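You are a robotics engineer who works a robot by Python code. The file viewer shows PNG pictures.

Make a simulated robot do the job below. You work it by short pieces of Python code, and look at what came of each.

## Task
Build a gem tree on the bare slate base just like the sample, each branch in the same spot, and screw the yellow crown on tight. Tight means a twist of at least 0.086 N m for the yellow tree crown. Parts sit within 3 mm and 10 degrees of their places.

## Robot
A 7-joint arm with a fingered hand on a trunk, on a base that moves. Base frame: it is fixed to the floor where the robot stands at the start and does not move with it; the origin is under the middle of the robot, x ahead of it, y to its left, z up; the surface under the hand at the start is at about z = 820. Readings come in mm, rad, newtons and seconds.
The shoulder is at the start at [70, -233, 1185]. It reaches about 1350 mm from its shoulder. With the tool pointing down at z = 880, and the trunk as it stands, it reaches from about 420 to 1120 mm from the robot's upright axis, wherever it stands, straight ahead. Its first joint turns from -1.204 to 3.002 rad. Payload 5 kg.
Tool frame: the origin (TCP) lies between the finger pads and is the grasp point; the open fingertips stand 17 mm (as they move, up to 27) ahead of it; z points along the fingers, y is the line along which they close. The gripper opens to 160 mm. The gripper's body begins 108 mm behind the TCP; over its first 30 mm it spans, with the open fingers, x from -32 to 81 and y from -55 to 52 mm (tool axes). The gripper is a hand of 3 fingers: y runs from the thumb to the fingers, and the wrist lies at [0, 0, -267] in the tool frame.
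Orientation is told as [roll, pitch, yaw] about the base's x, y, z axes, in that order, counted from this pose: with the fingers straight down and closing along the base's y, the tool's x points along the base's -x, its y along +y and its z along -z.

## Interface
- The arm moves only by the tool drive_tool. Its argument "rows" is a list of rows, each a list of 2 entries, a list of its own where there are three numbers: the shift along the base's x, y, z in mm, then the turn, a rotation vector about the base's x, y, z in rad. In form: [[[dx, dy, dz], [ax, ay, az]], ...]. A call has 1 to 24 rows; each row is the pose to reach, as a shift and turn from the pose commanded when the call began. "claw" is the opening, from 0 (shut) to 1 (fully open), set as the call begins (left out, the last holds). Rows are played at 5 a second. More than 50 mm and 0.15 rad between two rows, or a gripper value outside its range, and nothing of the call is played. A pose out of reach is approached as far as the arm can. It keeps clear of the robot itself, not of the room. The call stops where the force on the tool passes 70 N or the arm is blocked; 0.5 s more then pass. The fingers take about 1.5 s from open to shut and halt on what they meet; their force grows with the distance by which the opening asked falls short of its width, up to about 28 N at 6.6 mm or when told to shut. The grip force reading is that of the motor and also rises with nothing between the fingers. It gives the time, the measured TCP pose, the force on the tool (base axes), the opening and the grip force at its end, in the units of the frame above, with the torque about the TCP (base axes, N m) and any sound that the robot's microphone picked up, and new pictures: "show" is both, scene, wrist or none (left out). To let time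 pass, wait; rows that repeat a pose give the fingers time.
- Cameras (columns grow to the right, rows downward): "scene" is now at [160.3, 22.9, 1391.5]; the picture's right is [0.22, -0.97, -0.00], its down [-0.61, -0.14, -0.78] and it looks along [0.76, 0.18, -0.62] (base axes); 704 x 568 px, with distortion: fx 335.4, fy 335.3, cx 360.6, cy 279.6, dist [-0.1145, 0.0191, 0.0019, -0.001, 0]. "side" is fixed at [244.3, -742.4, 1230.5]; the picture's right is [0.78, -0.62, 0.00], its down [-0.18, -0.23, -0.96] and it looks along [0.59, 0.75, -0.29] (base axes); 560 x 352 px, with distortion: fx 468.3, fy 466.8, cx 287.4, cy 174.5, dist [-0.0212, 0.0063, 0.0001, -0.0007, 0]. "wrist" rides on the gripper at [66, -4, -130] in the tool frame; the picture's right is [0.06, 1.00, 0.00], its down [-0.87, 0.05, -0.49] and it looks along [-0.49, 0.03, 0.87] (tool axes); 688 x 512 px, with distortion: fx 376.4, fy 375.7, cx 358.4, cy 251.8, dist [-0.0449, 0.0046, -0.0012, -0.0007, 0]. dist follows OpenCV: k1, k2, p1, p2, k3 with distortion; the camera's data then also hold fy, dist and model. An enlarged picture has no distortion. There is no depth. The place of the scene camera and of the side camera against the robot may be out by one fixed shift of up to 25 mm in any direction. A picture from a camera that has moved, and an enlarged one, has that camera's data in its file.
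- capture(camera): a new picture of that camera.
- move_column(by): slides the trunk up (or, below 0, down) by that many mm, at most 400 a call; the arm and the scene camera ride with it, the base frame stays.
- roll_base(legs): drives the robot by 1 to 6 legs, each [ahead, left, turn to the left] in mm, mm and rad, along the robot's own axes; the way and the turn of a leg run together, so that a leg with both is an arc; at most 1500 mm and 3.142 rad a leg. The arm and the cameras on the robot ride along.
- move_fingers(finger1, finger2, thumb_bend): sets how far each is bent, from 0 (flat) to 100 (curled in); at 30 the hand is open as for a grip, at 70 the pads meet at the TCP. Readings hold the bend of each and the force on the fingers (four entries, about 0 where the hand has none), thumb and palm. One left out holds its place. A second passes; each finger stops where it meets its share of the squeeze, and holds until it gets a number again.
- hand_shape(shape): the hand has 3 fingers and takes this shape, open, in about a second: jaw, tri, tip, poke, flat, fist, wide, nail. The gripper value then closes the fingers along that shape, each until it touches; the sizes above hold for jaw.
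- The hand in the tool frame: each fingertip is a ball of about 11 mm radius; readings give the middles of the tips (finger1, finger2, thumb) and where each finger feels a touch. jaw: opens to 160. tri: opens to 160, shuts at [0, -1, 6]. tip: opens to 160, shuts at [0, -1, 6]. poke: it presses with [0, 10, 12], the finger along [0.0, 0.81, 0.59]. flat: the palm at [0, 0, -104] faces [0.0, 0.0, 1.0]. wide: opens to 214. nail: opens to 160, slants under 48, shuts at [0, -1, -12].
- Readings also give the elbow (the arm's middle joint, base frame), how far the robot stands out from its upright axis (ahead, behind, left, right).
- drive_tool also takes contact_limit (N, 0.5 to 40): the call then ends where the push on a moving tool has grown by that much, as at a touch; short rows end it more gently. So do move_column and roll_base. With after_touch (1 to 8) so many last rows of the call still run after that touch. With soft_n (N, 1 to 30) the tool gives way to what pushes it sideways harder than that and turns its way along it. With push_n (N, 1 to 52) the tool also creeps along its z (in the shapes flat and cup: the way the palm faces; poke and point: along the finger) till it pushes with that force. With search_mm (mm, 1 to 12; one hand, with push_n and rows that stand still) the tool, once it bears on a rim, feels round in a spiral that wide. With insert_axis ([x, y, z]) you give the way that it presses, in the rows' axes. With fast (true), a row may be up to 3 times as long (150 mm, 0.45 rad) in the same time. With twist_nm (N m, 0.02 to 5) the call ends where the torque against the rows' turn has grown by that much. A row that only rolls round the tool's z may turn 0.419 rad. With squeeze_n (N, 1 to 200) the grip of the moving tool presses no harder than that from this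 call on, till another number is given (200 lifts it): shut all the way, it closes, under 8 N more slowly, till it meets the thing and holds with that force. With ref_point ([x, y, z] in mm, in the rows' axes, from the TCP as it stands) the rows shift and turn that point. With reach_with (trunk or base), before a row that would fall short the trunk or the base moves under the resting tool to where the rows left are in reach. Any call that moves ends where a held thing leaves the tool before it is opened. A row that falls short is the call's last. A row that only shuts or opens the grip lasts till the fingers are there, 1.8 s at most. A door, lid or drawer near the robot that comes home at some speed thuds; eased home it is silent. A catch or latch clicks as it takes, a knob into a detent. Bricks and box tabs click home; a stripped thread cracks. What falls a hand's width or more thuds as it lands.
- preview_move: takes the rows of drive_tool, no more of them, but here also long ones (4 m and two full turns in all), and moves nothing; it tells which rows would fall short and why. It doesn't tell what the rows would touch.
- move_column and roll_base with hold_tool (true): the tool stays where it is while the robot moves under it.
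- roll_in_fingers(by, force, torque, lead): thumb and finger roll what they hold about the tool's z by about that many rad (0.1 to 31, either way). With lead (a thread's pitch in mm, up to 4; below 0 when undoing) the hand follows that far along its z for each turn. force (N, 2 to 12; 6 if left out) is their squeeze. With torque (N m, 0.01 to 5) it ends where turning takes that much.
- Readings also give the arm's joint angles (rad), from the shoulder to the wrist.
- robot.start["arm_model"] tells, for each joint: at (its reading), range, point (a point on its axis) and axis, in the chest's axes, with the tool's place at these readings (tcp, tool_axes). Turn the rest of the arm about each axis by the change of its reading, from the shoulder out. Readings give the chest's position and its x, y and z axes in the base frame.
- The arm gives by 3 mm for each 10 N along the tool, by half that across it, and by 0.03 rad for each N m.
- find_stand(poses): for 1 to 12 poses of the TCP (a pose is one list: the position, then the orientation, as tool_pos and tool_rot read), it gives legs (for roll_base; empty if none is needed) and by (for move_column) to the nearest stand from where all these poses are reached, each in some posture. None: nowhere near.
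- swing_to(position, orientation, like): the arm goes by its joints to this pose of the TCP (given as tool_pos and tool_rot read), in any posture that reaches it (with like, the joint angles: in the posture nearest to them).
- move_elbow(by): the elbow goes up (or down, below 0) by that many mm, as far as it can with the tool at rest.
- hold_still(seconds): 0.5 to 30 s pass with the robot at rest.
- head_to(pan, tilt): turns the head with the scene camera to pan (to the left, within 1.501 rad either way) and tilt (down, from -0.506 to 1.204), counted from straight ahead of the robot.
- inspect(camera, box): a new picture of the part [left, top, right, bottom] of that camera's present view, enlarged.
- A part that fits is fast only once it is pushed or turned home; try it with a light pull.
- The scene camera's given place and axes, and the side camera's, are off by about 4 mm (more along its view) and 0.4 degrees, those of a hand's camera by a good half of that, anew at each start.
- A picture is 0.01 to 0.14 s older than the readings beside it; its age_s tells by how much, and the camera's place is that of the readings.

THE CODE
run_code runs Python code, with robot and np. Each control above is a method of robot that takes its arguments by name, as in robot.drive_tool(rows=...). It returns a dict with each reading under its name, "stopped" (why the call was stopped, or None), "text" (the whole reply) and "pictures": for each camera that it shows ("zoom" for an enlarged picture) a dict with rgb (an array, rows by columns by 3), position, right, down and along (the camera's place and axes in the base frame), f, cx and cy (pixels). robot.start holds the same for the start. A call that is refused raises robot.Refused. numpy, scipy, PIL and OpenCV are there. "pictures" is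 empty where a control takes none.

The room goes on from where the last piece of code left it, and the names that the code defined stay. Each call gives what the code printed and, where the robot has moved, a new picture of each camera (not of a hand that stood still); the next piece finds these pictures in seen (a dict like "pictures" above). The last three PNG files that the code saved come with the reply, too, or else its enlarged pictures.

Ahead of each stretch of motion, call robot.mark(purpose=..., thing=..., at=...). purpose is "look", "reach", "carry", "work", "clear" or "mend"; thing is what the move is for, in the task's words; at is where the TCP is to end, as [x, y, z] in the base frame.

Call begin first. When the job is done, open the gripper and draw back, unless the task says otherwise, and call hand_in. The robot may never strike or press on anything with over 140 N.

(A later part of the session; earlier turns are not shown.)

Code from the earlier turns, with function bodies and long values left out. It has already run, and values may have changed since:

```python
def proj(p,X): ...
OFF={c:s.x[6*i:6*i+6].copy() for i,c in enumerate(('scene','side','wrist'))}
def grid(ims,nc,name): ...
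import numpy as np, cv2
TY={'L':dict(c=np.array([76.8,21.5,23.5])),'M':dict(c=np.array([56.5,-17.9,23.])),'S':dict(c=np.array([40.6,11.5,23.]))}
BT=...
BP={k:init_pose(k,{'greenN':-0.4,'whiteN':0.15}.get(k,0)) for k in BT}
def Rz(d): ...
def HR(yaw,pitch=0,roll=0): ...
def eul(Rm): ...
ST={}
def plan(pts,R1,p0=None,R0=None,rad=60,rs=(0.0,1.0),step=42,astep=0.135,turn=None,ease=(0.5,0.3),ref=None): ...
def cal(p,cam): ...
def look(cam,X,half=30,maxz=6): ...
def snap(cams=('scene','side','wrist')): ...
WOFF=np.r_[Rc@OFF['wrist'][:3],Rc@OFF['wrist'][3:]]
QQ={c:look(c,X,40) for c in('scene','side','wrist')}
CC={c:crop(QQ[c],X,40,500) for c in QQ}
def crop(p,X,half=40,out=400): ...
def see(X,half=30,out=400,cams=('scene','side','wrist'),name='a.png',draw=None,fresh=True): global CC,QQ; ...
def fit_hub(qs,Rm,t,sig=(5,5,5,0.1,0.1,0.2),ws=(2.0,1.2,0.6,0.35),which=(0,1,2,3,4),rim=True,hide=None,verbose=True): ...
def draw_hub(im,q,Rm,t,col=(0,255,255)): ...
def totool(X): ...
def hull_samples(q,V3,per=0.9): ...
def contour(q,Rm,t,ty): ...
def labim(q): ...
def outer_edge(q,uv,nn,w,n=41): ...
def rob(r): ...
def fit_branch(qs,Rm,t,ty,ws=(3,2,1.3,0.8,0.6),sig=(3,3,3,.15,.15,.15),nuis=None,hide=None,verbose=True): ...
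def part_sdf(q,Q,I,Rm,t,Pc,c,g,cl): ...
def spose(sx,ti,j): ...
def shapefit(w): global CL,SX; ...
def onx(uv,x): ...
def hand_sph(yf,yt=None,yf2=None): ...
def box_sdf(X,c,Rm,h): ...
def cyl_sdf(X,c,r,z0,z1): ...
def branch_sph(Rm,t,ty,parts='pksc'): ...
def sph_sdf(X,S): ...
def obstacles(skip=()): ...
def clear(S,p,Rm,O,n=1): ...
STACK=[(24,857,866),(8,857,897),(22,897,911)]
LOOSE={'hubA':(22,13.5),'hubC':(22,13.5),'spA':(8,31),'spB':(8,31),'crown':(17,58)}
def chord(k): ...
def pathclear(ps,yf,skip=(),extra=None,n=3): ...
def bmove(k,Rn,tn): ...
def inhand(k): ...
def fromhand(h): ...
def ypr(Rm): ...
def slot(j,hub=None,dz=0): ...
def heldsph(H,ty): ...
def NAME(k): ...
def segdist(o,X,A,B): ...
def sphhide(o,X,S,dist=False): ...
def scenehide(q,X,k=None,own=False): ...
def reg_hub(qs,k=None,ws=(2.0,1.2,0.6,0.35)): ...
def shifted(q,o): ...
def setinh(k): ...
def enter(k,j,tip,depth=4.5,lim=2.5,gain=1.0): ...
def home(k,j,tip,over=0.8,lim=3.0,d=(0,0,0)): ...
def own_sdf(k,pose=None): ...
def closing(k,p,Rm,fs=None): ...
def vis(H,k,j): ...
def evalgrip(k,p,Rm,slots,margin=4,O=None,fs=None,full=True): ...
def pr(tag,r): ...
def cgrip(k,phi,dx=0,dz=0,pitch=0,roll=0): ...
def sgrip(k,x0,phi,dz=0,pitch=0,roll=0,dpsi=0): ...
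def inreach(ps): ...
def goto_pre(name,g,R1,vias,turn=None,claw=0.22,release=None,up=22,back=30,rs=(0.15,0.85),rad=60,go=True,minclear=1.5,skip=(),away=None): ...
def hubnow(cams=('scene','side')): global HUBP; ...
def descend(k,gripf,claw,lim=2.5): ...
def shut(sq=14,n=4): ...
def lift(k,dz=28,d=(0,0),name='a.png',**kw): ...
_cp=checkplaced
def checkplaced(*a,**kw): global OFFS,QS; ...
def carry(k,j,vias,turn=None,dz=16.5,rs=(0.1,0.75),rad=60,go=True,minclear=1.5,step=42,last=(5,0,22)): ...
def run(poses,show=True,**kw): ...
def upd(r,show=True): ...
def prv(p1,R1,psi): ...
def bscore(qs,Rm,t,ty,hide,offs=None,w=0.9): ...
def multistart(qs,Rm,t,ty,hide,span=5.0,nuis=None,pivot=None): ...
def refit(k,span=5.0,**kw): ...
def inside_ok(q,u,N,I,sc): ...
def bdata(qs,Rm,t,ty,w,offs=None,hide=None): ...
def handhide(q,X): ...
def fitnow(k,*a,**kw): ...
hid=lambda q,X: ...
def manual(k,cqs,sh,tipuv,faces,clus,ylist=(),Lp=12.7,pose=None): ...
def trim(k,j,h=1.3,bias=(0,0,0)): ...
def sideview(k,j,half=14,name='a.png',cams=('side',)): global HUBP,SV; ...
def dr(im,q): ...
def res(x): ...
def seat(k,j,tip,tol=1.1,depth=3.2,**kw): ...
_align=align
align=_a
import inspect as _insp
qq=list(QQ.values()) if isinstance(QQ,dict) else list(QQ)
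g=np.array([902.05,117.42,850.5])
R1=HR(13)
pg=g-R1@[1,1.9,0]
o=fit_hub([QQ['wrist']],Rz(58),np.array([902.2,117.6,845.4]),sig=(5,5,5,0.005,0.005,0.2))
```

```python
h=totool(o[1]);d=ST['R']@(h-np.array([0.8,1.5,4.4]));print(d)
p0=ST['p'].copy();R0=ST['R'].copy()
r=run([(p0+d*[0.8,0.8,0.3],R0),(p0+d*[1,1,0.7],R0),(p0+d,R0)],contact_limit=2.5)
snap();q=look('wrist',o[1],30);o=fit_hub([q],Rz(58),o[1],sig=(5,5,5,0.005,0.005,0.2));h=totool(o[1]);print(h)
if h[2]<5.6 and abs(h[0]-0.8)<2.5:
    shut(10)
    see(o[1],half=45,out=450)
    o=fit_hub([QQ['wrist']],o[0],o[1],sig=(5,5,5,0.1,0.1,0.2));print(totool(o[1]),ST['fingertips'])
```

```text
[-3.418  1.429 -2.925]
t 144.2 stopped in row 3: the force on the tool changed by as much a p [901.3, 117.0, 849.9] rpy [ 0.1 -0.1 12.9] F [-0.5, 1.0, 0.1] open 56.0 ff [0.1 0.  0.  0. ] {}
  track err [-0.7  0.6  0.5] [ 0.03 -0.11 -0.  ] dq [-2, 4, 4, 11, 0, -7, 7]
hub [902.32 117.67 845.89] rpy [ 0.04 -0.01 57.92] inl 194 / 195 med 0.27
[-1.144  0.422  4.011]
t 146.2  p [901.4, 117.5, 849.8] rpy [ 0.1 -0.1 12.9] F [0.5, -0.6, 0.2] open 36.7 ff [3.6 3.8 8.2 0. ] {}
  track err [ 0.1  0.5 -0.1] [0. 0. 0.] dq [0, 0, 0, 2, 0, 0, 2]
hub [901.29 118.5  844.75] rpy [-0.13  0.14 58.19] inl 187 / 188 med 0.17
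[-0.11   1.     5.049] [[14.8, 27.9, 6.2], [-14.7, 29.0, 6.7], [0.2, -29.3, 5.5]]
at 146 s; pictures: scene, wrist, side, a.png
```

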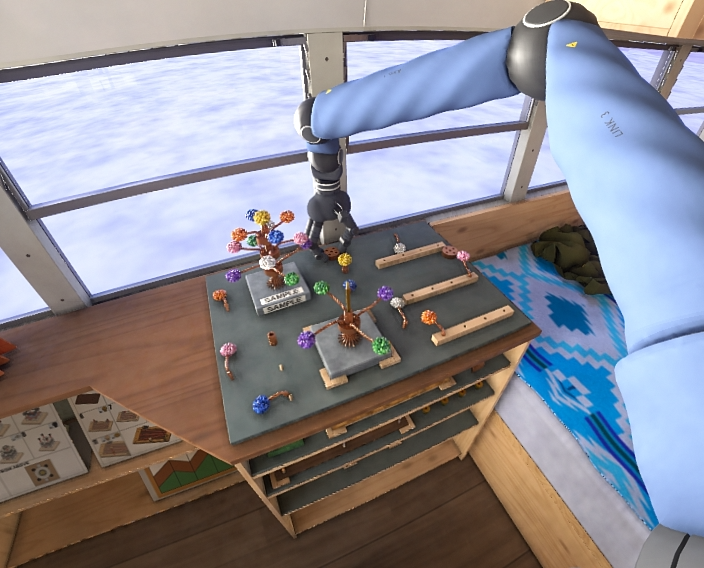

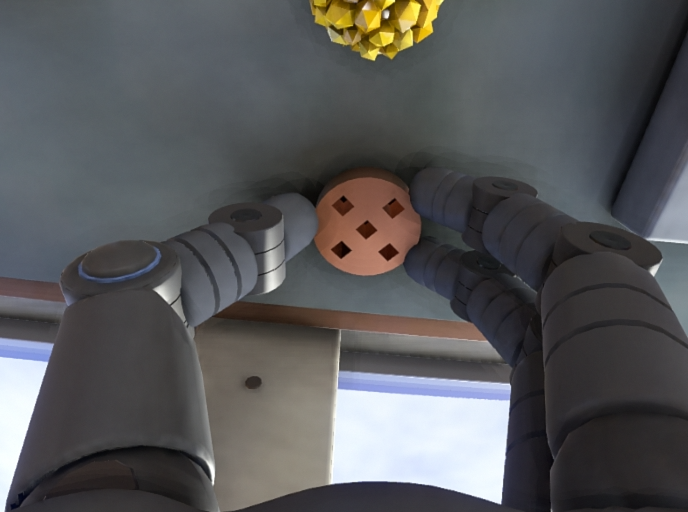

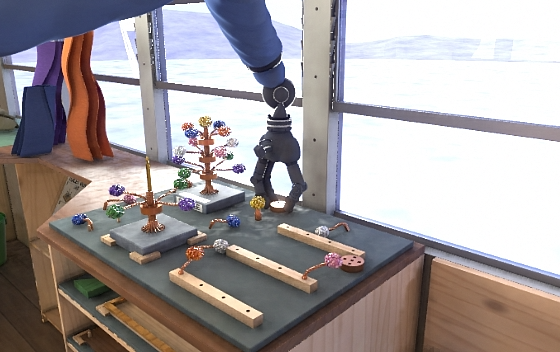

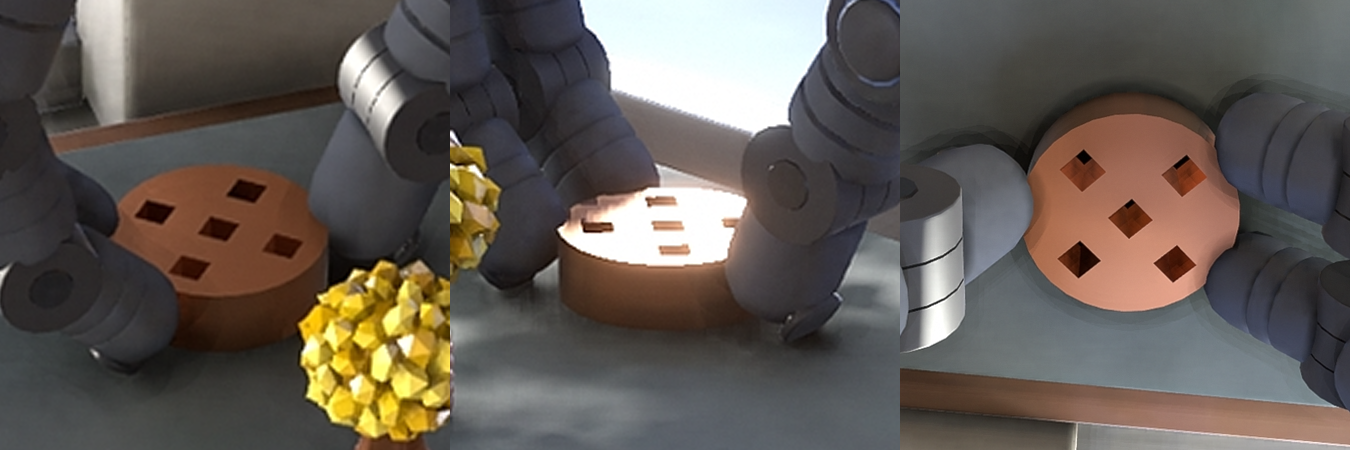

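```python
HH=(ST['R'].T@o[0],totool(o[1]))
Rn=Rz(99.7);tn=np.array([588.3,138.0,1031.0]);R1=Rn@HH[0].T;p1=tn-R1@HH[1]
p0=ST['p'].copy()
ps=plan([p0+[0,-2,40],[p0[0]-6,p0[1]-14,965],[760,98,1050],p1+[12,-3,24],p1],R1,rad=60,rs=(0.3,0.85),ease=(0.4,0.2))
LOOSE.pop('hubA',None)
ex=np.array([[22*np.cos(a)*0.7,22*np.sin(a)*0.7+1,12,8] for a in np.arange(0,6.28,0.5)])
print(hand_sph(28)[0].shape)
d=pathclear(ps,28.5,extra=ex,n=5);ok=inreach(ps);print(len(ps),p1,np.degrees(eul(R1)))
if ok and d>4:
    robot.mark(purpose='carry',thing='second hub',at=[round(p1[0],1),round(p1[1],1),960.5])
    r=run(ps)
    see([588.3,138,1022],half=35,out=500)
    Rm,t=fromhand(HH);o=fit_hub([QQ['wrist']],Rm,t,sig=(3,3,3,0.1,0.1,0.1));print(totool(o[1]))
```

```text
(136, 4)
clear [((8.8, 12), 'rod'), ((13.2, 1), 'sample'), ((22.9, 0), 'wall'), ((38.0, 1), 'crown'), ((46.5, 0), 'sslab')]
13 [ 589.065  137.312 1036.044] [ 0.254 -0.064 54.455]
t 149.2  p [590.1, 136.6, 1036.7] rpy [ 0.1 -0.2 54.5] F [0.3, -0.1, -1.8] open 36.7 ff [3.9 4.1 7.8 0. ] {}
  track err [ 1.  -0.7  0.7] [ 0.02 -0.26  0.03] dq [394, 222, 174, 785, -50, 78, -192]
hub [ 587.26  138.83 1032.98] rpy [-0.31  0.22 99.85] inl 179 / 182 med 0.23
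[-0.155  3.603  3.728]
at 149 s; pictures: scene, wrist, side, a.png
```

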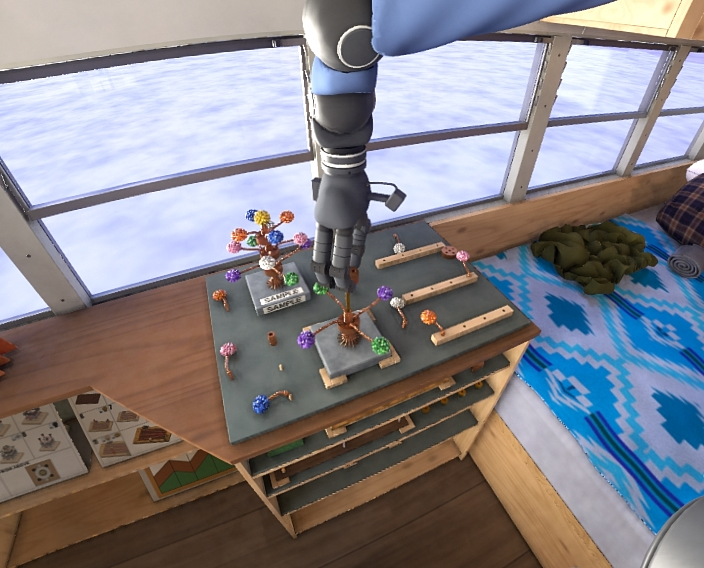

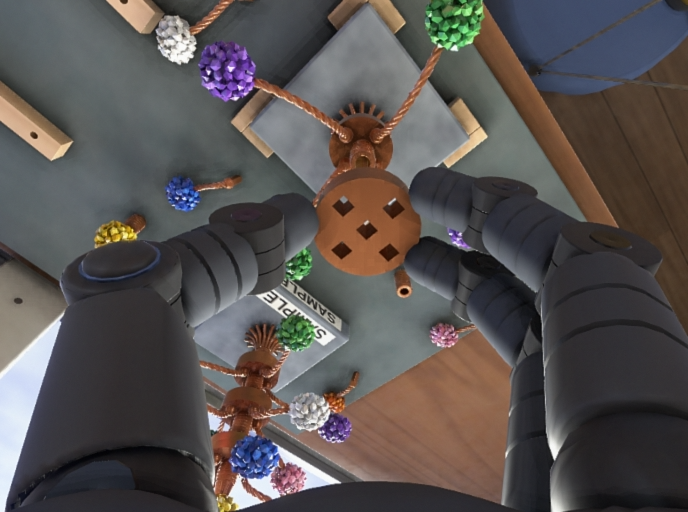

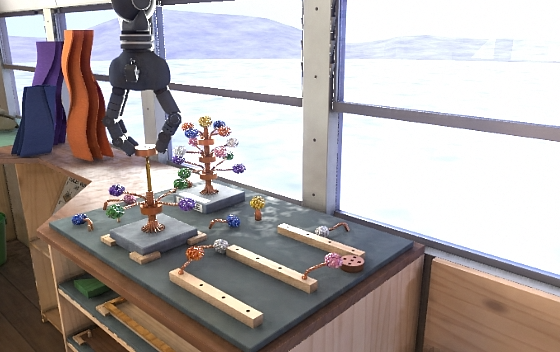

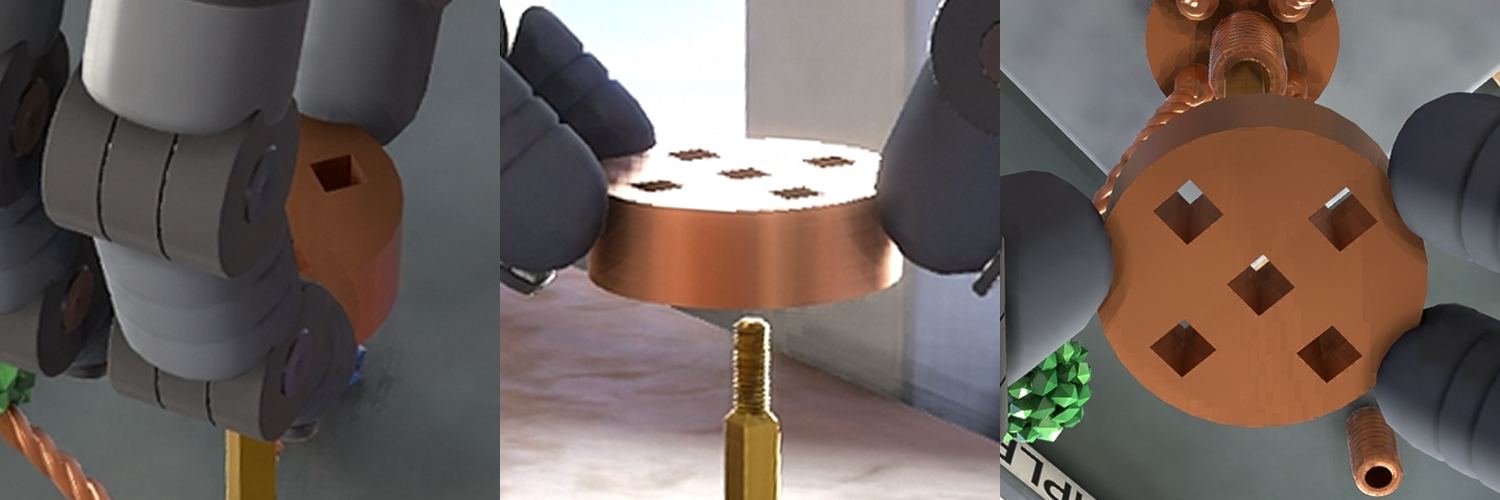

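```python
for sel in (['side'],['side','wrist'],['scene','side','wrist']):
    o2=fit_hub([QQ[c] for c in sel],o[0],o[1],sig=(3,3,3,0.1,0.1,0.1))
def dr_(cq,im):
    draw_hub(im,cq,*o2)
    import cv2
    for z in (1011.3,998,975,942):
        u=proj(cq,np.array([588.2,137.9,z]))[0];cv2.circle(im,(int(round(u[0])),int(round(u[1]))),2,(255,0,255),-1)
ims=[]
for c in ('scene','side','wrist'):
    cq=crop(QQ[c],np.array([588.3,138,1012.]),38,600);im=cq['rgb'].copy();dr_(cq,im);ims.append(im)
grid(ims,3,'a.png')
```

```text
hub [ 587.79  138.66 1032.8 ] rpy [-0.56 -0.05 99.83] inl 177 / 180 med 0.34
hub [ 587.3   138.89 1032.83] rpy [-0.46 -0.03 99.88] inl 349 / 357 med 0.34
hub [ 587.3  138.9 1032.8] rpy [-0.48  0.02 99.87] inl 419 / 483 med 0.42
at 149 s; pictures: a.png
```

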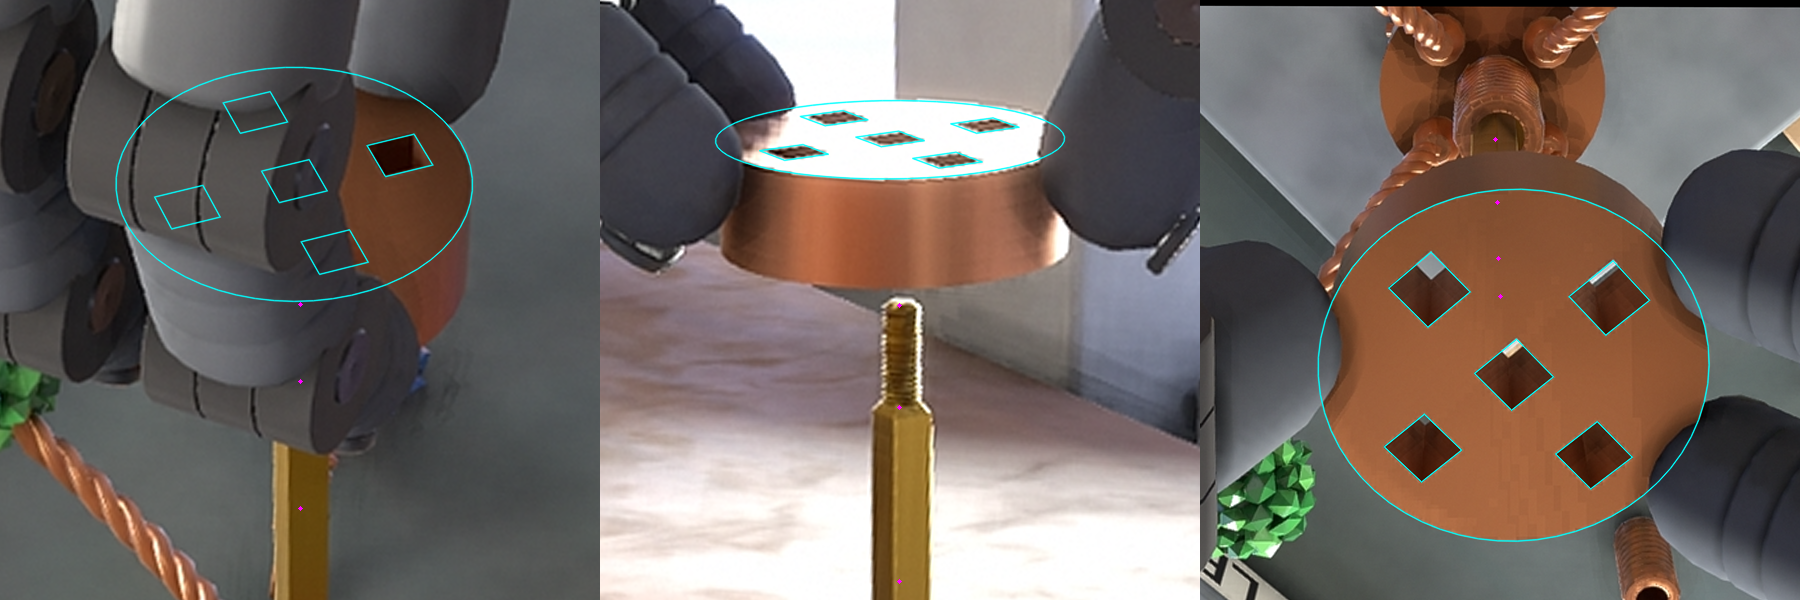

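```python
Rn=Rz(99.7);tn=np.array([588.4,137.8,o2[1][2]]);dR=Rn@o2[0].T
p1=tn+dR@(ST['p']-o2[1]);R1=dR@ST['R'];print(p1-ST['p'])
HH=(ST['R'].T@o2[0],totool(o2[1]))
D_=o2[1][2]-955.4
robot.mark(purpose='carry',thing='second hub',at=(p1-[0,0,D_]).round(1).tolist())
zs=[1.5,4,7,10,13,17,20,23,26,32,42,54,66,72,75,D_,D_+1.2]
r=run([(p1-[0,0,z],R1) for z in zs],contact_limit=3.0)
Rm,t=fromhand(HH);print(t)
see([588.3,138,t[2]-5],half=38,out=500)
o=fit_hub([QQ['side'],QQ['wrist']],Rm,t,sig=(3,3,3,0.1,0.1,0.1))
```

```text
[ 1.121 -1.109 -0.021]
t 154.2 stopped in row 17: the force on the tool changed by as much  p [589.6, 135.7, 959.8] rpy [ 0.5  0.4 54.5] F [0.1, -0.1, -1.5] open 36.7 ff [4.2 4.5 8.1 0. ] {}
  track err [-1.6  0.2  1.7] [-0.19  0.26  0.17] dq [-110, -13, -41, 19, 37, -129, 17]
[586.754 137.988 955.931]
hub [587.81 136.6  955.59] rpy [  0.09  -0.   100.09] inl 229 / 262 med 0.47
at 154 s; pictures: scene, wrist, side, a.png
```

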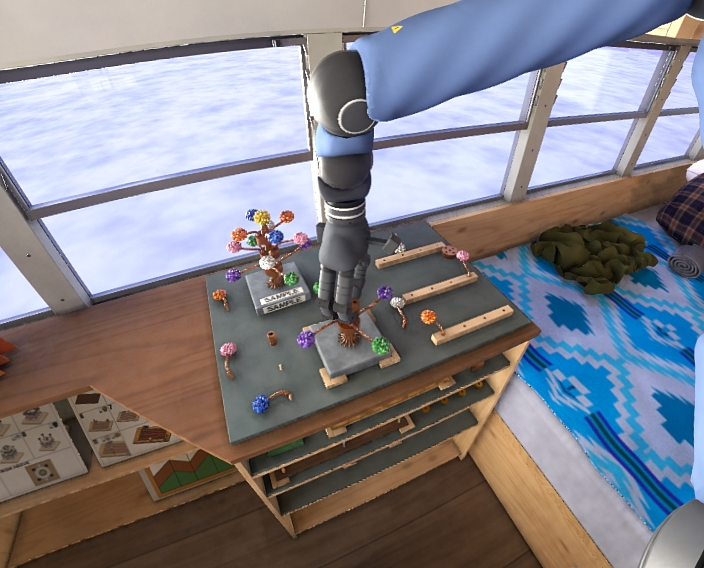

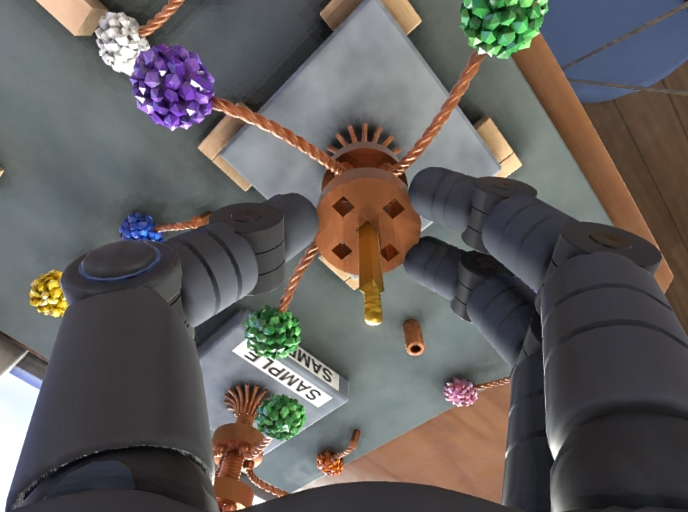

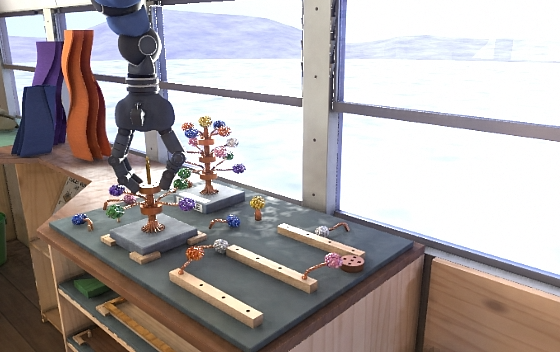

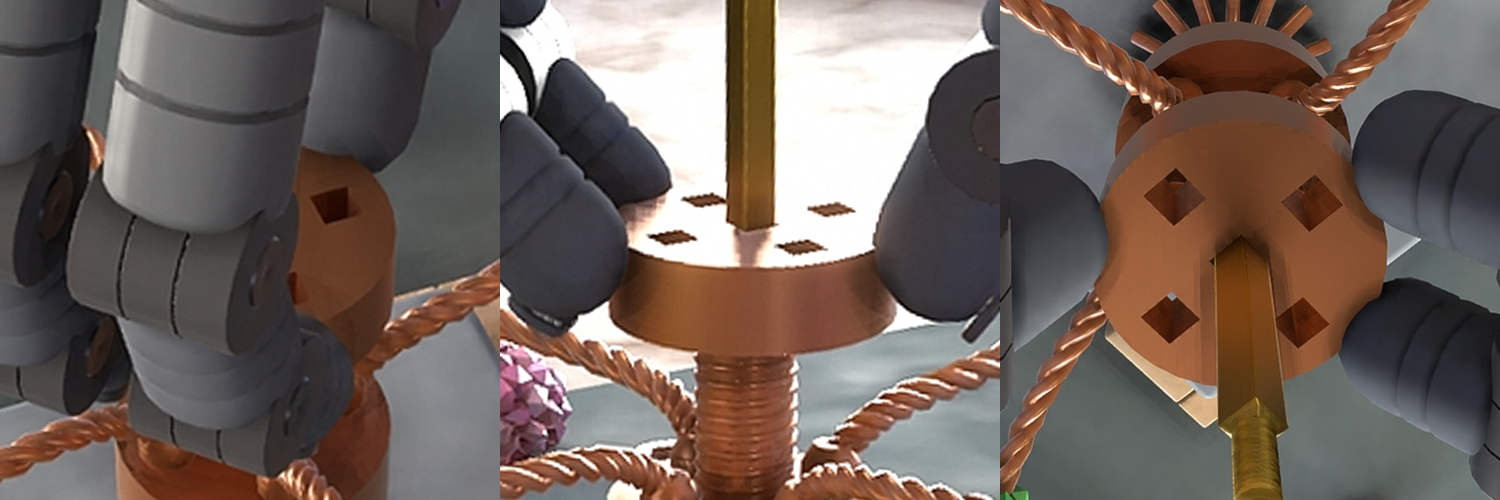

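```python
HUBP=(Rz(9.9),np.array([588.3,137.9,955.5]));STACK.append((22,942,955.5))
print({k:(BT[k],np.round(ypr(BP[k][0]),1).tolist(),BP[k][1].round(1).tolist(),np.round(chord(k)[0],1),chord(k)[1].round(1).tolist()) for k in BP})
print({t:{a:(np.round(b,1).tolist() if np.size(b)<7 else '...') for a,b in TY[t].items()} for t in TY})
for k,phis in (('whiteN',(-60,-50,-40,-20,0,180,200,220)),('whiteF',(-40,0,170,180,190,200,220)),('pinkL',(-40,-20,0,200,220)),('pinkR',(-40,-20,0,200,220))):
    for ph in phis:
        p,Rm=cgrip(k,ph);r_=evalgrip(k,p,Rm,(0,2) if k[0]=='w' else (1,3));pr(f'{k} {ph}',r_)
```

```text
{'blueL': ('S', [85.9, 27.8, -5.7], [499.9, 276.9, 845.1], np.float64(103.5), [489.0, 322.6, 844.4]), 'pinkL': ('M', [19.4, 23.2, -2.7], [565.9, 379.8, 845.5], np.float64(4.8), [628.2, 385.0, 844.0]), 'orangeL': ('S', [5.8, 28.2, -4.5], [757.6, 394.2, 845.0], np.float64(22.8), [800.9, 412.4, 844.3]), 'blueM': ('S', [-35.7, 28.0, -4.3], [712.5, 114.7, 844.8], np.float64(-18.8), [756.9, 99.5, 844.3]), 'whiteN': ('M', [18.7, 15.8, 22.4], [609.1, 9.4, 845.2], np.float64(-3.7), [671.4, 5.3, 843.0]), 'whiteF': ('M', [-165.0, 15.6, 23.1], [933.8, -77.0, 845.0], np.float64(172.5), [871.9, -68.8, 842.6]), 'purpleM': ('L', [-80.4, 3.0, -0.8], [590.9, 123.7, 911.3], np.float64(-63.8), [625.9, 52.4, 929.0]), 'greenM': ('L', [-170.2, 3.0, 0.0], [574.7, 135.8, 911.0], np.float64(-153.8), [503.5, 100.7, 929.0]), 'greenN': ('L', [9.8, 2.8, -0.0], [602.4, 140.0, 911.3], np.float64(26.3), [673.6, 175.1, 929.6]), 'orangeR': ('S', [9.7, 2.4, -0.5], [555.5, -56.4, 848.0], np.float64(26.4), [593.7, -37.4, 867.8]), 'pinkR': ('M', [9.2, 3.4, 0.3], [712.1, -200.8, 848.1], np.float64(-7.2), [771.5, -208.3, 866.3]), 'purpleR': ('L', [99.7, 3.5, 0.0], [586.1, 152.0, 910.9], np.float64(116.1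), [551.2, 223.4, 928.2])}
{'L': {'c': [75.1, 22.4, 21.9], 'P': '...'}, 'M': {'c': [56.2, -16.8, 21.7], 'P': '...'}, 'S': {'c': [39.9, 12.1, 21.6], 'P': '...'}}
whiteN -60 y0 20.2 (8.5, 'orangeR') low 0.3 own 0.3 ['c39', 'c43', 'c4'] {0: ([13.0, -24.0, -72.0], (-8.6, 'rod'), [np.float64(0.5), np.float64(1.0), np.float64(1.0)]), 2: ([13.0, -24.0, 108.0], (-9.5, 'rod'), [np.float64(0.4), np.float64(1.0), np.float64(1.0)])}
whiteN -50 y0 20.2 (9.2, 'orangeR') low 0.3 own 3.3 ['c40', 'c43', 'c5'] {0: ([8.0, -26.0, -61.0], (1.2, 'rod'), [np.float64(0.5), np.float64(1.0), np.float64(1.0)]), 2: ([8.0, -26.0, 119.0], (0.2, 'rod'), [np.float64(0.8), np.float64(1.0), np.float64(1.0)])}
whiteN -40 y0 20.5 (8.2, 'rack2') low 0.3 own 5.9 ['c40', 'c43', 'c6'] {0: ([3.0, -27.0, -50.0], (11.2, 'rod'), [np.float64(0.5), np.float64(1.0), np.float64(1.0)]), 2: ([3.0, -27.0, 130.0], (10.2, 'rod'), [np.float64(1.0), np.float64(1.0), np.float64(1.0)])}
whiteN -20 y0 20.2 (0.1, 'rack2') low 0.3 own 8.5 ['c41', 'c41', 'c8'] {0: ([-7.0, -26.0, -28.0], (16.1, 'greenN'), [np.float64(0.5), np.float64(1.0), np.float64(1.0)]), 2: ([-7.0, -26.0, 152.0], (16.5, 'greenM'), [np.float64(1.0), np.float64(1.0), np.float64(1.0)])}
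whiteN 0 y0 20.2 (-9.1, 'rack2') low 0.3 own 4.6 ['c41', 'c40', 'c11'] {0: ([-16.0, -22.0, -6.0], (18.1, 'greenN'), [np.float64(0.5), np.float64(1.0), np.float64(1.0)]), 2: ([-16.0, -22.0, 174.0], (18.5, 'greenM'), [np.float64(1.0), np.float64(1.0), np.float64(1.0)])}
whiteN 180 y0 20.2 (-13.0, 'rack2') low 0.3 own 7.2 ['c43', 'c39', 'c3'] {0: ([16.0, 22.0, 174.0], (15.4, 'greenN'), [np.float64(0.5), np.float64(1.0), np.float64(1.0)]), 2: ([16.0, 22.0, -6.0], (15.9, 'greenM'), [np.float64(1.0), np.float64(1.0), np.float64(1.0)])}
whiteN 200 y0 20.2 (-7.3, 'rack2') low 0.3 own 8.1 ['c42', 'c38', 'c1'] {0: ([23.0, 15.0, -166.0], (15.2, 'greenN'), [np.float64(0.5), np.float64(1.0), np.float64(1.0)]), 2: ([23.0, 15.0, 14.0], (15.6, 'greenM'), [np.float64(1.0), np.float64(1.0), np.float64(1.0)])}
whiteN 220 y0 20.0 (-16.9, 'purpleM') low 0.3 own 2.8 ['c40', 'c38', 'c1'] {0: ([26.0, 7.0, -148.0], (18.3, 'greenN'), [np.float64(0.5), np.float64(1.0), np.float64(1.0)]), 2: ([26.0, 7.0, 32.0], (18.5, 'greenM'), [np.float64(0.2), np.float64(1.0), np.float64(1.0)])}
whiteF -40 y0 20.2 (-13.0, 'rack3') low 0.3 own 5.4 ['c40', 'c43', 'c7'] {0: ([3.0, -28.0, -50.0], (10.5, 'rod'), [np.float64(0.5), np.float64(1.0), np.float64(1.0)]), 2: ([3.0, -28.0, 130.0], (9.5, 'rod'), [np.float64(1.0), np.float64(1.0), np.float64(1.0)])}
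whiteF 0 y0 20.2 (-8.5, 'rack3') low 0.3 own 4.6 ['c41', 'c40', 'c12'] {0: ([-17.0, -22.0, -6.0], (18.1, 'greenN'), [np.float64(0.5), np.float64(1.0), np.float64(1.0)]), 2: ([-17.0, -22.0, 174.0], (18.5, 'greenM'), [np.float64(1.0), np.float64(1.0), np.float64(1.0)])}
whiteF 170 y0 20.2 (-1.2, 'rack3') low 0.3 own 5.0 ['c43', 'c39', 'c5'] {0: ([13.0, 25.0, 163.0], (17.2, 'greenN'), [np.float64(0.5), np.float64(1.0), np.float64(1.0)]), 2: ([13.0, 25.0, -17.0], (17.8, 'greenM'), [np.float64(1.0), np.float64(1.0), np.float64(1.0)])}
whiteF 180 y0 20.2 (3.7, 'rack3') low 0.3 own 7.2 ['c43', 'c39', 'c4'] {0: ([17.0, 22.0, 174.0], (15.4, 'greenN'), [np.float64(0.5), np.float64(1.0), np.float64(1.0)]), 2: ([17.0, 22.0, -6.0], (15.9, 'greenM'), [np.float64(1.0), np.float64(1.0), np.float64(1.0)])}
whiteF 190 y0 20.2 (3.0, 'rack3') low 0.3 own 8.7 ['c42', 'c39', 'c3'] {0: ([20.0, 19.0, -176.0], (15.5, 'greenN'), [np.float64(0.5), np.float64(1.0), np.float64(1.0)]), 2: ([20.0, 19.0, 4.0], (15.8, 'greenM'), [np.float64(1.0), np.float64(1.0), np.float64(1.0)])}
whiteF 200 y0 20.2 (-2.2, 'rack3') low 0.3 own 8.1 ['c42', 'c38', 'c2'] {0: ([23.0, 15.0, -166.0], (15.2, 'greenN'), [np.float64(0.5), np.float64(1.0), np.float64(1.0)]), 2: ([23.0, 15.0, 14.0], (15.7, 'greenM'), [np.float64(1.0), np.float64(1.0), np.float64(1.0)])}
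whiteF 220 y0 20.0 (-9.6, 'rack3') low 0.3 own 2.8 ['c40', 'c39', 'c1'] {0: ([27.0, 7.0, -148.0], (18.4, 'greenN'), [np.float64(0.5), np.float64(1.0), np.float64(1.0)]), 2: ([27.0, 7.0, 32.0], (18.6, 'greenM'), [np.float64(0.0), np.float64(1.0), np.float64(1.0)])}
pinkL -40 y0 20.2 (41.3, 'spB') low 0.3 own 6.1 ['c38', 'c40', 'c2'] {1: ([21.0, -11.0, 43.0], (24.6, 'stack'), [np.float64(1.0), np.float64(0.8), np.float64(0.8)]), 3: ([21.0, -11.0, -137.0], (25.2, 'stack'), [np.float64(0.1), np.float64(0.5), np.float64(1.0)])}
pinkL -20 y0 20.2 (28.1, 'spB') low 0.3 own 9.2 ['c39', 'c41', 'c1'] {1: ([16.0, -17.0, 62.0], (29.1, 'purpleR'), [np.float64(1.0), np.float64(0.8), np.float64(0.2)]), 3: ([16.0, -17.0, -118.0], (28.5, 'purpleM'), [np.float64(1.0), np.float64(0.7), np.float64(0.5)])}
pinkL 0 y0 20.5 (23.1, 'spB') low 0.3 own 3.9 ['c40', 'c41', 'c1'] {1: ([9.0, -22.0, 83.0], (29.2, 'purpleR'), [np.float64(1.0), np.float64(0.8), np.float64(0.2)]), 3: ([9.0, -22.0, -97.0], (28.6, 'purpleM'), [np.float64(1.0), np.float64(0.7), np.float64(0.5)])}
pinkL 200 y0 20.5 (22.7, 'spB') low 0.3 own 7.9 ['c41', 'c40', 'c4'] {1: ([-1.0, 23.0, -75.0], (28.9, 'purpleR'), [np.float64(1.0), np.float64(0.8), np.float64(1.0)]), 3: ([-1.0, 23.0, 105.0], (28.3, 'purpleM'), [np.float64(1.0), np.float64(0.4), np.float64(1.0)])}
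pinkL 220 y0 20.5 (31.7, 'spB') low 0.3 own 2.4 ['c42', 'c40', 'c2'] {1: ([8.0, 22.0, -54.0], (24.2, 'rod'), [np.float64(1.0), np.float64(0.8), np.float64(1.0)]), 3: ([8.0, 22.0, 126.0], (24.7, 'rod'), [np.float64(1.0), np.float64(0.5), np.float64(1.0)])}
pinkR -40 y0 20.5 (8.5, 'hubC') low 21.9 own 6.4 ['c39', 'c39', 'c1'] {1: ([3.0, -2.0, 43.0], (25.1, 'purpleR'), [np.float64(1.0), np.float64(0.8), np.float64(1.0)]), 3: ([3.0, -2.0, -137.0], (24.3, 'purpleM'), [np.float64(1.0), np.float64(0.8), np.float64(1.0)])}
pinkR -20 y0 20.5 (9.7, 'hubC') low 21.9 own 9.4 ['c39', 'c39', 'c1'] {1: ([2.0, -3.0, 63.0], (25.9, 'purpleR'), [np.float64(1.0), np.float64(0.8), np.float64(1.0)]), 3: ([2.0, -3.0, -117.0], (25.2, 'purpleM'), [np.float64(1.0), np.float64(0.8), np.float64(1.0)])}
pinkR 0 y0 20.5 (16.1, 'hubC') low 21.9 own 4.3 ['c39', 'c39', 'c1'] {1: ([1.0, -3.0, 83.0], (26.6, 'purpleR'), [np.float64(1.0), np.float64(0.8), np.float64(1.0)]), 3: ([1.0, -3.0, -97.0], (25.9, 'purpleM'), [np.float64(1.0), np.float64(0.8), np.float64(1.0)])}
pinkR 200 y0 20.5 (20.5, 'hubC') low 21.9 own 8.2 ['c39', 'c39', 'c2'] {1: ([0.0, 3.0, -76.0], (26.2, 'purpleR'), [np.float64(1.0), np.float64(0.8), np.float64(1.0)]), 3: ([0.0, 3.0, 104.0], (25.5, 'purpleM'), [np.float64(1.0), np.float64(0.2), np.float64(1.0)])}
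pinkR 220 y0 20.5 (12.0, 'hubC') low 21.9 own 3.1 ['c39', 'c39', 'c1'] {1: ([2.0, 3.0, -56.0], (30.1, 'stack'), [np.float64(1.0), np.float64(0.8), np.float64(0.8)]), 3: ([2.0, 3.0, 124.0], (30.6, 'purpleM'), [np.float64(1.0), np.float64(0.5), np.float64(0.8)])}
at 154 s; pictures: none, as the robot has not moved
```

```python
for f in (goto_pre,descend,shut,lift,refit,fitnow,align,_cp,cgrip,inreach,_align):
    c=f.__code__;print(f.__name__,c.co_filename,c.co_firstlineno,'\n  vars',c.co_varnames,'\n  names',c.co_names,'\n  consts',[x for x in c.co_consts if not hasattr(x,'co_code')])
print(ST["joints allow a turn about the tool's z of"],ST['joint angles'])
import linecache
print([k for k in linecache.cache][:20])
```

```text
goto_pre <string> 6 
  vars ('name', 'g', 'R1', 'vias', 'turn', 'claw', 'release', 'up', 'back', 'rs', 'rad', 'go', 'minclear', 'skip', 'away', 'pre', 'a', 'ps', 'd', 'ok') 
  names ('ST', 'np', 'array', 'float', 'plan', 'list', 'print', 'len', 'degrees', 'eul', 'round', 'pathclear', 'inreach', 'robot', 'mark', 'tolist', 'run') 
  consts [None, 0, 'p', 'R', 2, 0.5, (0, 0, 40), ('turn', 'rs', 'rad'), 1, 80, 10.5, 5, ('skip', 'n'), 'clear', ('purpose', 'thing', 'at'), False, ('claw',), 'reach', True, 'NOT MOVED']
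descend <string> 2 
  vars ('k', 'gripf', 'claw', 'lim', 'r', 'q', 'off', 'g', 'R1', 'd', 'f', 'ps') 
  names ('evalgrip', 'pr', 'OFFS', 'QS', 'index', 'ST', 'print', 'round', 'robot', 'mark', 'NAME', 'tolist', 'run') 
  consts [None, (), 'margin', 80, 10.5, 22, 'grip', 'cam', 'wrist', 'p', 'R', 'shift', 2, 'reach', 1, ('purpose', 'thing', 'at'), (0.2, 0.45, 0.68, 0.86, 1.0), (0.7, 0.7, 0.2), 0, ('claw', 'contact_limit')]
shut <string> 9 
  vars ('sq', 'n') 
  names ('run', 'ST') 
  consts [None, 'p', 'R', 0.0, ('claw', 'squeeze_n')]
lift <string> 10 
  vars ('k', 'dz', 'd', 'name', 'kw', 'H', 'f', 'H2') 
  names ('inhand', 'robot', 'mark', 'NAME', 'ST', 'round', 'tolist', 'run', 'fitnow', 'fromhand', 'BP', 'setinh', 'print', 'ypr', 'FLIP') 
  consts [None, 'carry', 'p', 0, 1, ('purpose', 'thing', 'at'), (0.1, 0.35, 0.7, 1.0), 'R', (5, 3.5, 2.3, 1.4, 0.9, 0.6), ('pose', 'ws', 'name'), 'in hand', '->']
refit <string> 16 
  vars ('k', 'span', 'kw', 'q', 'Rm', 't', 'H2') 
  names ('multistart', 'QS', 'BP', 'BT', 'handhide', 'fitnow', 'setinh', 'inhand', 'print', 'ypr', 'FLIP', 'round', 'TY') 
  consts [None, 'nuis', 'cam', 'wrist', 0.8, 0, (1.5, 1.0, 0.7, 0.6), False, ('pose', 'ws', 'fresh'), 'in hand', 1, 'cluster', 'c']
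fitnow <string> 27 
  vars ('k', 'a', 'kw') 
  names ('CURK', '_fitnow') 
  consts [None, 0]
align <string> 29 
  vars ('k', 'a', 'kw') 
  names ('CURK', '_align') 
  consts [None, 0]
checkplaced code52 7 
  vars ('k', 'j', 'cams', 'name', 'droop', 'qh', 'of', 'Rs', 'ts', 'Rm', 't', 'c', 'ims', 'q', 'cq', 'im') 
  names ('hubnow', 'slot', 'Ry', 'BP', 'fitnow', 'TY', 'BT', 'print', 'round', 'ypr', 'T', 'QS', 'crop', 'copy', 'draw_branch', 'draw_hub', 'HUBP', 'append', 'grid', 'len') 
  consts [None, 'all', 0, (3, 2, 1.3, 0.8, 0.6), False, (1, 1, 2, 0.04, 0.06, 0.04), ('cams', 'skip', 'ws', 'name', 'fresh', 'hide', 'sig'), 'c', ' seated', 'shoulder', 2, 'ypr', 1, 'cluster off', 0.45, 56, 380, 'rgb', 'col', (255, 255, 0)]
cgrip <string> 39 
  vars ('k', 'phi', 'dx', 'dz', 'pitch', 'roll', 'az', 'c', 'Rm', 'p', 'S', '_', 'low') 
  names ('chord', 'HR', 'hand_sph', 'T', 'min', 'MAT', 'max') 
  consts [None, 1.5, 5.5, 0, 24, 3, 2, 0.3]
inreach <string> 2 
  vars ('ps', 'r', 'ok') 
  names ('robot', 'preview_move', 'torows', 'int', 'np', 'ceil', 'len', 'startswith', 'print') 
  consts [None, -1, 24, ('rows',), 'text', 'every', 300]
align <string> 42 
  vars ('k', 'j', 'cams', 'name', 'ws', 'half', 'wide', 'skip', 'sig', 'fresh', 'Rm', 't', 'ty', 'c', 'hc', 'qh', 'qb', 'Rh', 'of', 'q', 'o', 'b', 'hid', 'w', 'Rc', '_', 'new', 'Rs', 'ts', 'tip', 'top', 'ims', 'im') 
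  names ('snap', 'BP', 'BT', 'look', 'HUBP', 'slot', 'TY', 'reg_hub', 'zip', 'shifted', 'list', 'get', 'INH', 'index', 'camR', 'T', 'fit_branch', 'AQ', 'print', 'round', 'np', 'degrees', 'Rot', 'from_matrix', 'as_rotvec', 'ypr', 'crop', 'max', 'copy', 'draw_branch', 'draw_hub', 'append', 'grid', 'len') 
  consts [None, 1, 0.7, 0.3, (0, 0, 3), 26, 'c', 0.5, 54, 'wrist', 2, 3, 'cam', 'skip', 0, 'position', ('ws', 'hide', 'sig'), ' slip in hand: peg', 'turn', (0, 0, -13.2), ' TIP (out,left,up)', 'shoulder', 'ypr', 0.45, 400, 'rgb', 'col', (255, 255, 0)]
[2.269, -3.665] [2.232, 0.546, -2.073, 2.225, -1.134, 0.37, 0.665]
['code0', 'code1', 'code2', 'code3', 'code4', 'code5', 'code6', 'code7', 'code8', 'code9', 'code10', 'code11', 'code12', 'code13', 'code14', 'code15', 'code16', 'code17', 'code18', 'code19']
at 154 s; pictures: none, as the robot has not moved
```

```python
import re
def mysrc(nm):
    out=[]
    for key in linecache.cache:
        if not re.fullmatch(r'code\d+',key): continue
        L=linecache.cache[key][2]
        for i,l in enumerate(L):
            if l.startswith('def '+nm+'('):
                j=i+1
                while j<len(L) and L[j][:1] in(' ','\t'): j+=1
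                out.append((int(key[4:]),''.join(x if x.endswith('\n') else x+'\n' for x in L[i:j])))
    return sorted(out)
for nm in ('goto_pre','descend','shut','lift','refit','cgrip','plan','run','hand_sph','obstacles','checkplaced'):
    s=mysrc(nm)
    print(nm,[a for a,_ in s]);print(s[-1][1] if s and nm not in('run','checkplaced') else s[0][1] if s else '')
```

```text
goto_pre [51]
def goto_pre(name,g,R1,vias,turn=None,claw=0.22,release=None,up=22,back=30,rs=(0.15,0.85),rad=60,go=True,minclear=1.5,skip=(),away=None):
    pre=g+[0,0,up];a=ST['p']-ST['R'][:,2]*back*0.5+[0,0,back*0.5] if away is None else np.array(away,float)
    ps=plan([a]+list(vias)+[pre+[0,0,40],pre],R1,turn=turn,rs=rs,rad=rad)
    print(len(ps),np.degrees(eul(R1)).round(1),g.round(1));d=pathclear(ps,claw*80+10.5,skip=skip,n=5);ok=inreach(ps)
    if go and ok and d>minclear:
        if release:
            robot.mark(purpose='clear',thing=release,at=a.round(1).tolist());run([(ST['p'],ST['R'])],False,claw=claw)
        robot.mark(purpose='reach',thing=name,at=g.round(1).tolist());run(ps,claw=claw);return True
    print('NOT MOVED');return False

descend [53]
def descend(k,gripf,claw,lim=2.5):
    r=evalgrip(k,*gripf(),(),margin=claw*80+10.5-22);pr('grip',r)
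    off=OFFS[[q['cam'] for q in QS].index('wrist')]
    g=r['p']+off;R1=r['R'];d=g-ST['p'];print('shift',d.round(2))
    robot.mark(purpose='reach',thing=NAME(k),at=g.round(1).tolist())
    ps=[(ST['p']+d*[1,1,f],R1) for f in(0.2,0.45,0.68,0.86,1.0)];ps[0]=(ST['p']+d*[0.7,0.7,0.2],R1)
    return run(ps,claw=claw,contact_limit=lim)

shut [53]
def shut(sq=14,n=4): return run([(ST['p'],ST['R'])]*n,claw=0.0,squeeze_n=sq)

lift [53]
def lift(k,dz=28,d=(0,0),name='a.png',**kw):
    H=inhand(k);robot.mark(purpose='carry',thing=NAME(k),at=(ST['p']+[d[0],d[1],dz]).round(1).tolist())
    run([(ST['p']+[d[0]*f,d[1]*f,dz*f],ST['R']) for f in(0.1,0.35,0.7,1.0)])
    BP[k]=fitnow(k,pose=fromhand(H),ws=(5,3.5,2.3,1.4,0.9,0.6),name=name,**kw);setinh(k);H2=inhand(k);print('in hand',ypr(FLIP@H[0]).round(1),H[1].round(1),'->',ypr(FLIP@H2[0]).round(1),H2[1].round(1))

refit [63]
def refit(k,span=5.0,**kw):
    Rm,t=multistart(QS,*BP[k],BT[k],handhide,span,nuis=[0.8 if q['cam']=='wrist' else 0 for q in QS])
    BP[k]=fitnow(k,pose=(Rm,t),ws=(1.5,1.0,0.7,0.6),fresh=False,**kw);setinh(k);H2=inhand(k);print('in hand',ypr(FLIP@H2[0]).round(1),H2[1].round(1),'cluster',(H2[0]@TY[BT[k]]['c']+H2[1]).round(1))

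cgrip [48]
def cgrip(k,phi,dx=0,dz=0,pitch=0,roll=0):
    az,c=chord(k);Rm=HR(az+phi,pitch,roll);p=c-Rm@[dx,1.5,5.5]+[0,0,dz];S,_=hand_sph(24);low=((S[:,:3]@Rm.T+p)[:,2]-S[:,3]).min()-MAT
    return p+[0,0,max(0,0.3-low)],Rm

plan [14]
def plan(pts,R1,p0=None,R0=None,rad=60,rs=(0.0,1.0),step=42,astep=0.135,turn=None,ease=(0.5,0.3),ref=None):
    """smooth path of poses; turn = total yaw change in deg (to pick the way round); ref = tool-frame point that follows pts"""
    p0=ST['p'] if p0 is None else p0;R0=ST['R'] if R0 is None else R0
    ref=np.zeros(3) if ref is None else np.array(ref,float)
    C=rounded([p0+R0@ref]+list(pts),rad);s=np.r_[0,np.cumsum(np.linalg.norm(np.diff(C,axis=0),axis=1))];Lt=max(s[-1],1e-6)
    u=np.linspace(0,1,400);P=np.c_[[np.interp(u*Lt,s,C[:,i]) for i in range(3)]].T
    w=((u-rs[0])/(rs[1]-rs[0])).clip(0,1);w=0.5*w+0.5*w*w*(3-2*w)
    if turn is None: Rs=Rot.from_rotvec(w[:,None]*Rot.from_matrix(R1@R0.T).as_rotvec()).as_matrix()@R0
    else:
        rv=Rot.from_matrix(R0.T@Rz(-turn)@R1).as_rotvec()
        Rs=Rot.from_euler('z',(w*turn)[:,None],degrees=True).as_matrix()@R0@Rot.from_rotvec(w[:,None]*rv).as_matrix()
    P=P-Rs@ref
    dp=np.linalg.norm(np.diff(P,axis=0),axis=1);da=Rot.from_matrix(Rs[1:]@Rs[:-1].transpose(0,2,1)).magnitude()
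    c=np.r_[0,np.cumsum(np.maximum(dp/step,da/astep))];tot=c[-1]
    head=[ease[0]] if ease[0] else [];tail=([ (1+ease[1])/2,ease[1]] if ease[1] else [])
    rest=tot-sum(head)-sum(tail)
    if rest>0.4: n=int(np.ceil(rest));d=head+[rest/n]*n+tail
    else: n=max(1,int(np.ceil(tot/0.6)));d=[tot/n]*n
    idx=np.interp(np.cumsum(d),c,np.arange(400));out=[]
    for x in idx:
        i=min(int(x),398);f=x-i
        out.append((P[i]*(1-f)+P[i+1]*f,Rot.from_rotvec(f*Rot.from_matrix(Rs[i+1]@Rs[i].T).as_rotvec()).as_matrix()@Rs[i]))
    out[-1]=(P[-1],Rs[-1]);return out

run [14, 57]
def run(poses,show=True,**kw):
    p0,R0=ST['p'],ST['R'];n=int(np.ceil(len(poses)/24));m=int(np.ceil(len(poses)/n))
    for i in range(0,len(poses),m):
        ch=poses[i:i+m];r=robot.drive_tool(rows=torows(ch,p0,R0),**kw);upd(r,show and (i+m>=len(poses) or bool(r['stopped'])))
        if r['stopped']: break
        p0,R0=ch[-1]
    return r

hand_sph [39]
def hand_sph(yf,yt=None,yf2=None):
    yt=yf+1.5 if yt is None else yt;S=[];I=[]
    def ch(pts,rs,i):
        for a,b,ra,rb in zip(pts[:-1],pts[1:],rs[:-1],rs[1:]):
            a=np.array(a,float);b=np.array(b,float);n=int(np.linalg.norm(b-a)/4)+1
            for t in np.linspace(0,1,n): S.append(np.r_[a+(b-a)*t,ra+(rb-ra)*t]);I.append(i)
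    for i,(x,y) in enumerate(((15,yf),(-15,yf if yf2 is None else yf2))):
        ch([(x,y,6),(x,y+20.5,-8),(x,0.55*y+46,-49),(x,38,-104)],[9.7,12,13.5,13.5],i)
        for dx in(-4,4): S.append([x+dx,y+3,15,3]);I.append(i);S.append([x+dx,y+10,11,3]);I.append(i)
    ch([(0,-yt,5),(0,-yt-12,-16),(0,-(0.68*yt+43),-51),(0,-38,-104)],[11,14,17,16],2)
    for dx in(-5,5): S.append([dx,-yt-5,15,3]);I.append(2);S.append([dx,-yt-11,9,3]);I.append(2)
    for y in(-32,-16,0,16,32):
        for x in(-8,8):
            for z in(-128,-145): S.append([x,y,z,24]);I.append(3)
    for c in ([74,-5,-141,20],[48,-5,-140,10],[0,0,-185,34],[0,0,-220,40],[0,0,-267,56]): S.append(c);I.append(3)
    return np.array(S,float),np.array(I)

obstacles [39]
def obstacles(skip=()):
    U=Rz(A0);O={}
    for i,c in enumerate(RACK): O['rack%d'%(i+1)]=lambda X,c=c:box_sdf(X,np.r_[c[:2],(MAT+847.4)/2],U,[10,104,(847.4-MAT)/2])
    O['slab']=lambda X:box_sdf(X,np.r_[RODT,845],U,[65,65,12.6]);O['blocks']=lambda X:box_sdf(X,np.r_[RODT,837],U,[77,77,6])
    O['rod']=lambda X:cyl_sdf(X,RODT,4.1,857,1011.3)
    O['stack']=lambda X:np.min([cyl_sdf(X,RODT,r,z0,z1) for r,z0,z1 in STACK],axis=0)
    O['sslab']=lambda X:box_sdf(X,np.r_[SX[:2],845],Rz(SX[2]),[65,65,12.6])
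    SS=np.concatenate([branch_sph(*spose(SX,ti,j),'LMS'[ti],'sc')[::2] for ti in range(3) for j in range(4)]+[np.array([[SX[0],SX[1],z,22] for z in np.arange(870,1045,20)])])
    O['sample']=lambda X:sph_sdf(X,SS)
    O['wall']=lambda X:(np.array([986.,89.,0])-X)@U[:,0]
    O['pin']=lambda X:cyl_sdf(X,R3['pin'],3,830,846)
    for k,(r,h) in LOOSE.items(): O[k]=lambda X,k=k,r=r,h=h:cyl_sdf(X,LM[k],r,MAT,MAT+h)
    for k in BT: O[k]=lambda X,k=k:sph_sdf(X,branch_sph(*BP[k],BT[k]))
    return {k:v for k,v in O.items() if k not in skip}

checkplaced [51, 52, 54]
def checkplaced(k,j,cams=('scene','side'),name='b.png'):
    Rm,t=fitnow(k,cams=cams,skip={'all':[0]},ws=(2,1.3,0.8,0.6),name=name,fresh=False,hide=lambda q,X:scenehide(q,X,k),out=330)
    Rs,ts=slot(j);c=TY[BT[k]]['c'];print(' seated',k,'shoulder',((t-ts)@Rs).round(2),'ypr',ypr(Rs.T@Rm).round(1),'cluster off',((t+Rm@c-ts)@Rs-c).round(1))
at 154 s; pictures: none, as the robot has not moved
```

```python
k='whiteF';GR=dict(phi=184)
g,R1=cgrip(k,**GR);pr('grip',evalgrip(k,g,R1,(2,)))
p0=ST['p'].copy();R0=ST['R'].copy();up=np.array([p0[0],p0[1],1040.])
robot.mark(purpose='clear',thing='second hub',at=up.round(1).tolist())
r=run([(p0,R0),(p0,R0)]+[(np.array([p0[0],p0[1],z]),R0) for z in (968,992,1022,1040)],claw=0.33)
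goto_pre(NAME(k),g,R1,[[800,-20,1000]],claw=0.18,away=ST['p']+[14,-10,14],up=26,skip=(k,),rs=(0.1,0.75))
BP[k]=fitnow(k)
qh,of=hubnow();print(ypr(HUBP[0]),HUBP[1],of)
```

```text
grip y0 20.2 (5.7, 'rack3') low 0.3 own 7.7 ['c43', 'c39', 'c3'] {2: ([18.0, 21.0, -2.0], (15.7, 'greenM'), [np.float64(1.0), np.float64(1.0), np.float64(1.0)])}
t 156.7  p [590.7, 135.7, 1038.6] rpy [ 0.5  0.3 54.5] F [0.3, 0.0, 0.3] open 53.2 ff [0.  0.  0.1 0. ] {}
  track err [ 1.1  0.  -1.4] [ 0.05 -0.03  0.06] dq [105, 14, 48, -33, -55, 145, -33]
13 [ 0.   0.  -3.5] [871.8 -70.3 850.1]
clear [((15.3, 12), 'rack3'), ((18.3, 0), 'rod'), ((68.1, 0), 'stack'), ((76.9, 3), 'purpleM'), ((78.1, 12), 'hubC')]
t 159.8  p [870.0, -71.4, 877.2] rpy [ 0.2 -0.1 -3.4] F [0.6, 1.2, 0.1] open 28.9 ff [0.  0.  0.1 0. ] {}
  track err [-1.8 -1.1  1.1] [ 0.23 -0.07  0.06] dq [-312, 47, -219, -670, 7, -133, 293]
 t [934.39 -76.91 844.64] ypr [-165.1   15.4   22.7] sd [0.14 0.13 0.1 ] [0.4  0.25 0.16] offs [[-0.08, -0.05, -0.08], [0.76, 1.09, -0.65]] inl [[5, 18, 34, 21], [40, 22, 40, 31], [6, 27, 43, 63]]
hub ypr [10.2  0.1  0.2] offs [[-0.2, -0.18, -0.16], [0.05, -0.16, -0.42]] inl [(157, 165), (147, 157)]
hub ypr [10.1  0.1  0.2] offs [[-0.2, -0.19, -0.15], [0.05, -0.15, -0.4]] inl [(159, 165), (142, 157)]
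[10.07   0.125  0.219] [588.3 137.9 955.5] [[-0.196 -0.189 -0.154]
 [ 0.05  -0.154 -0.405]]
at 160 s; pictures: scene, wrist, side, a.png
```

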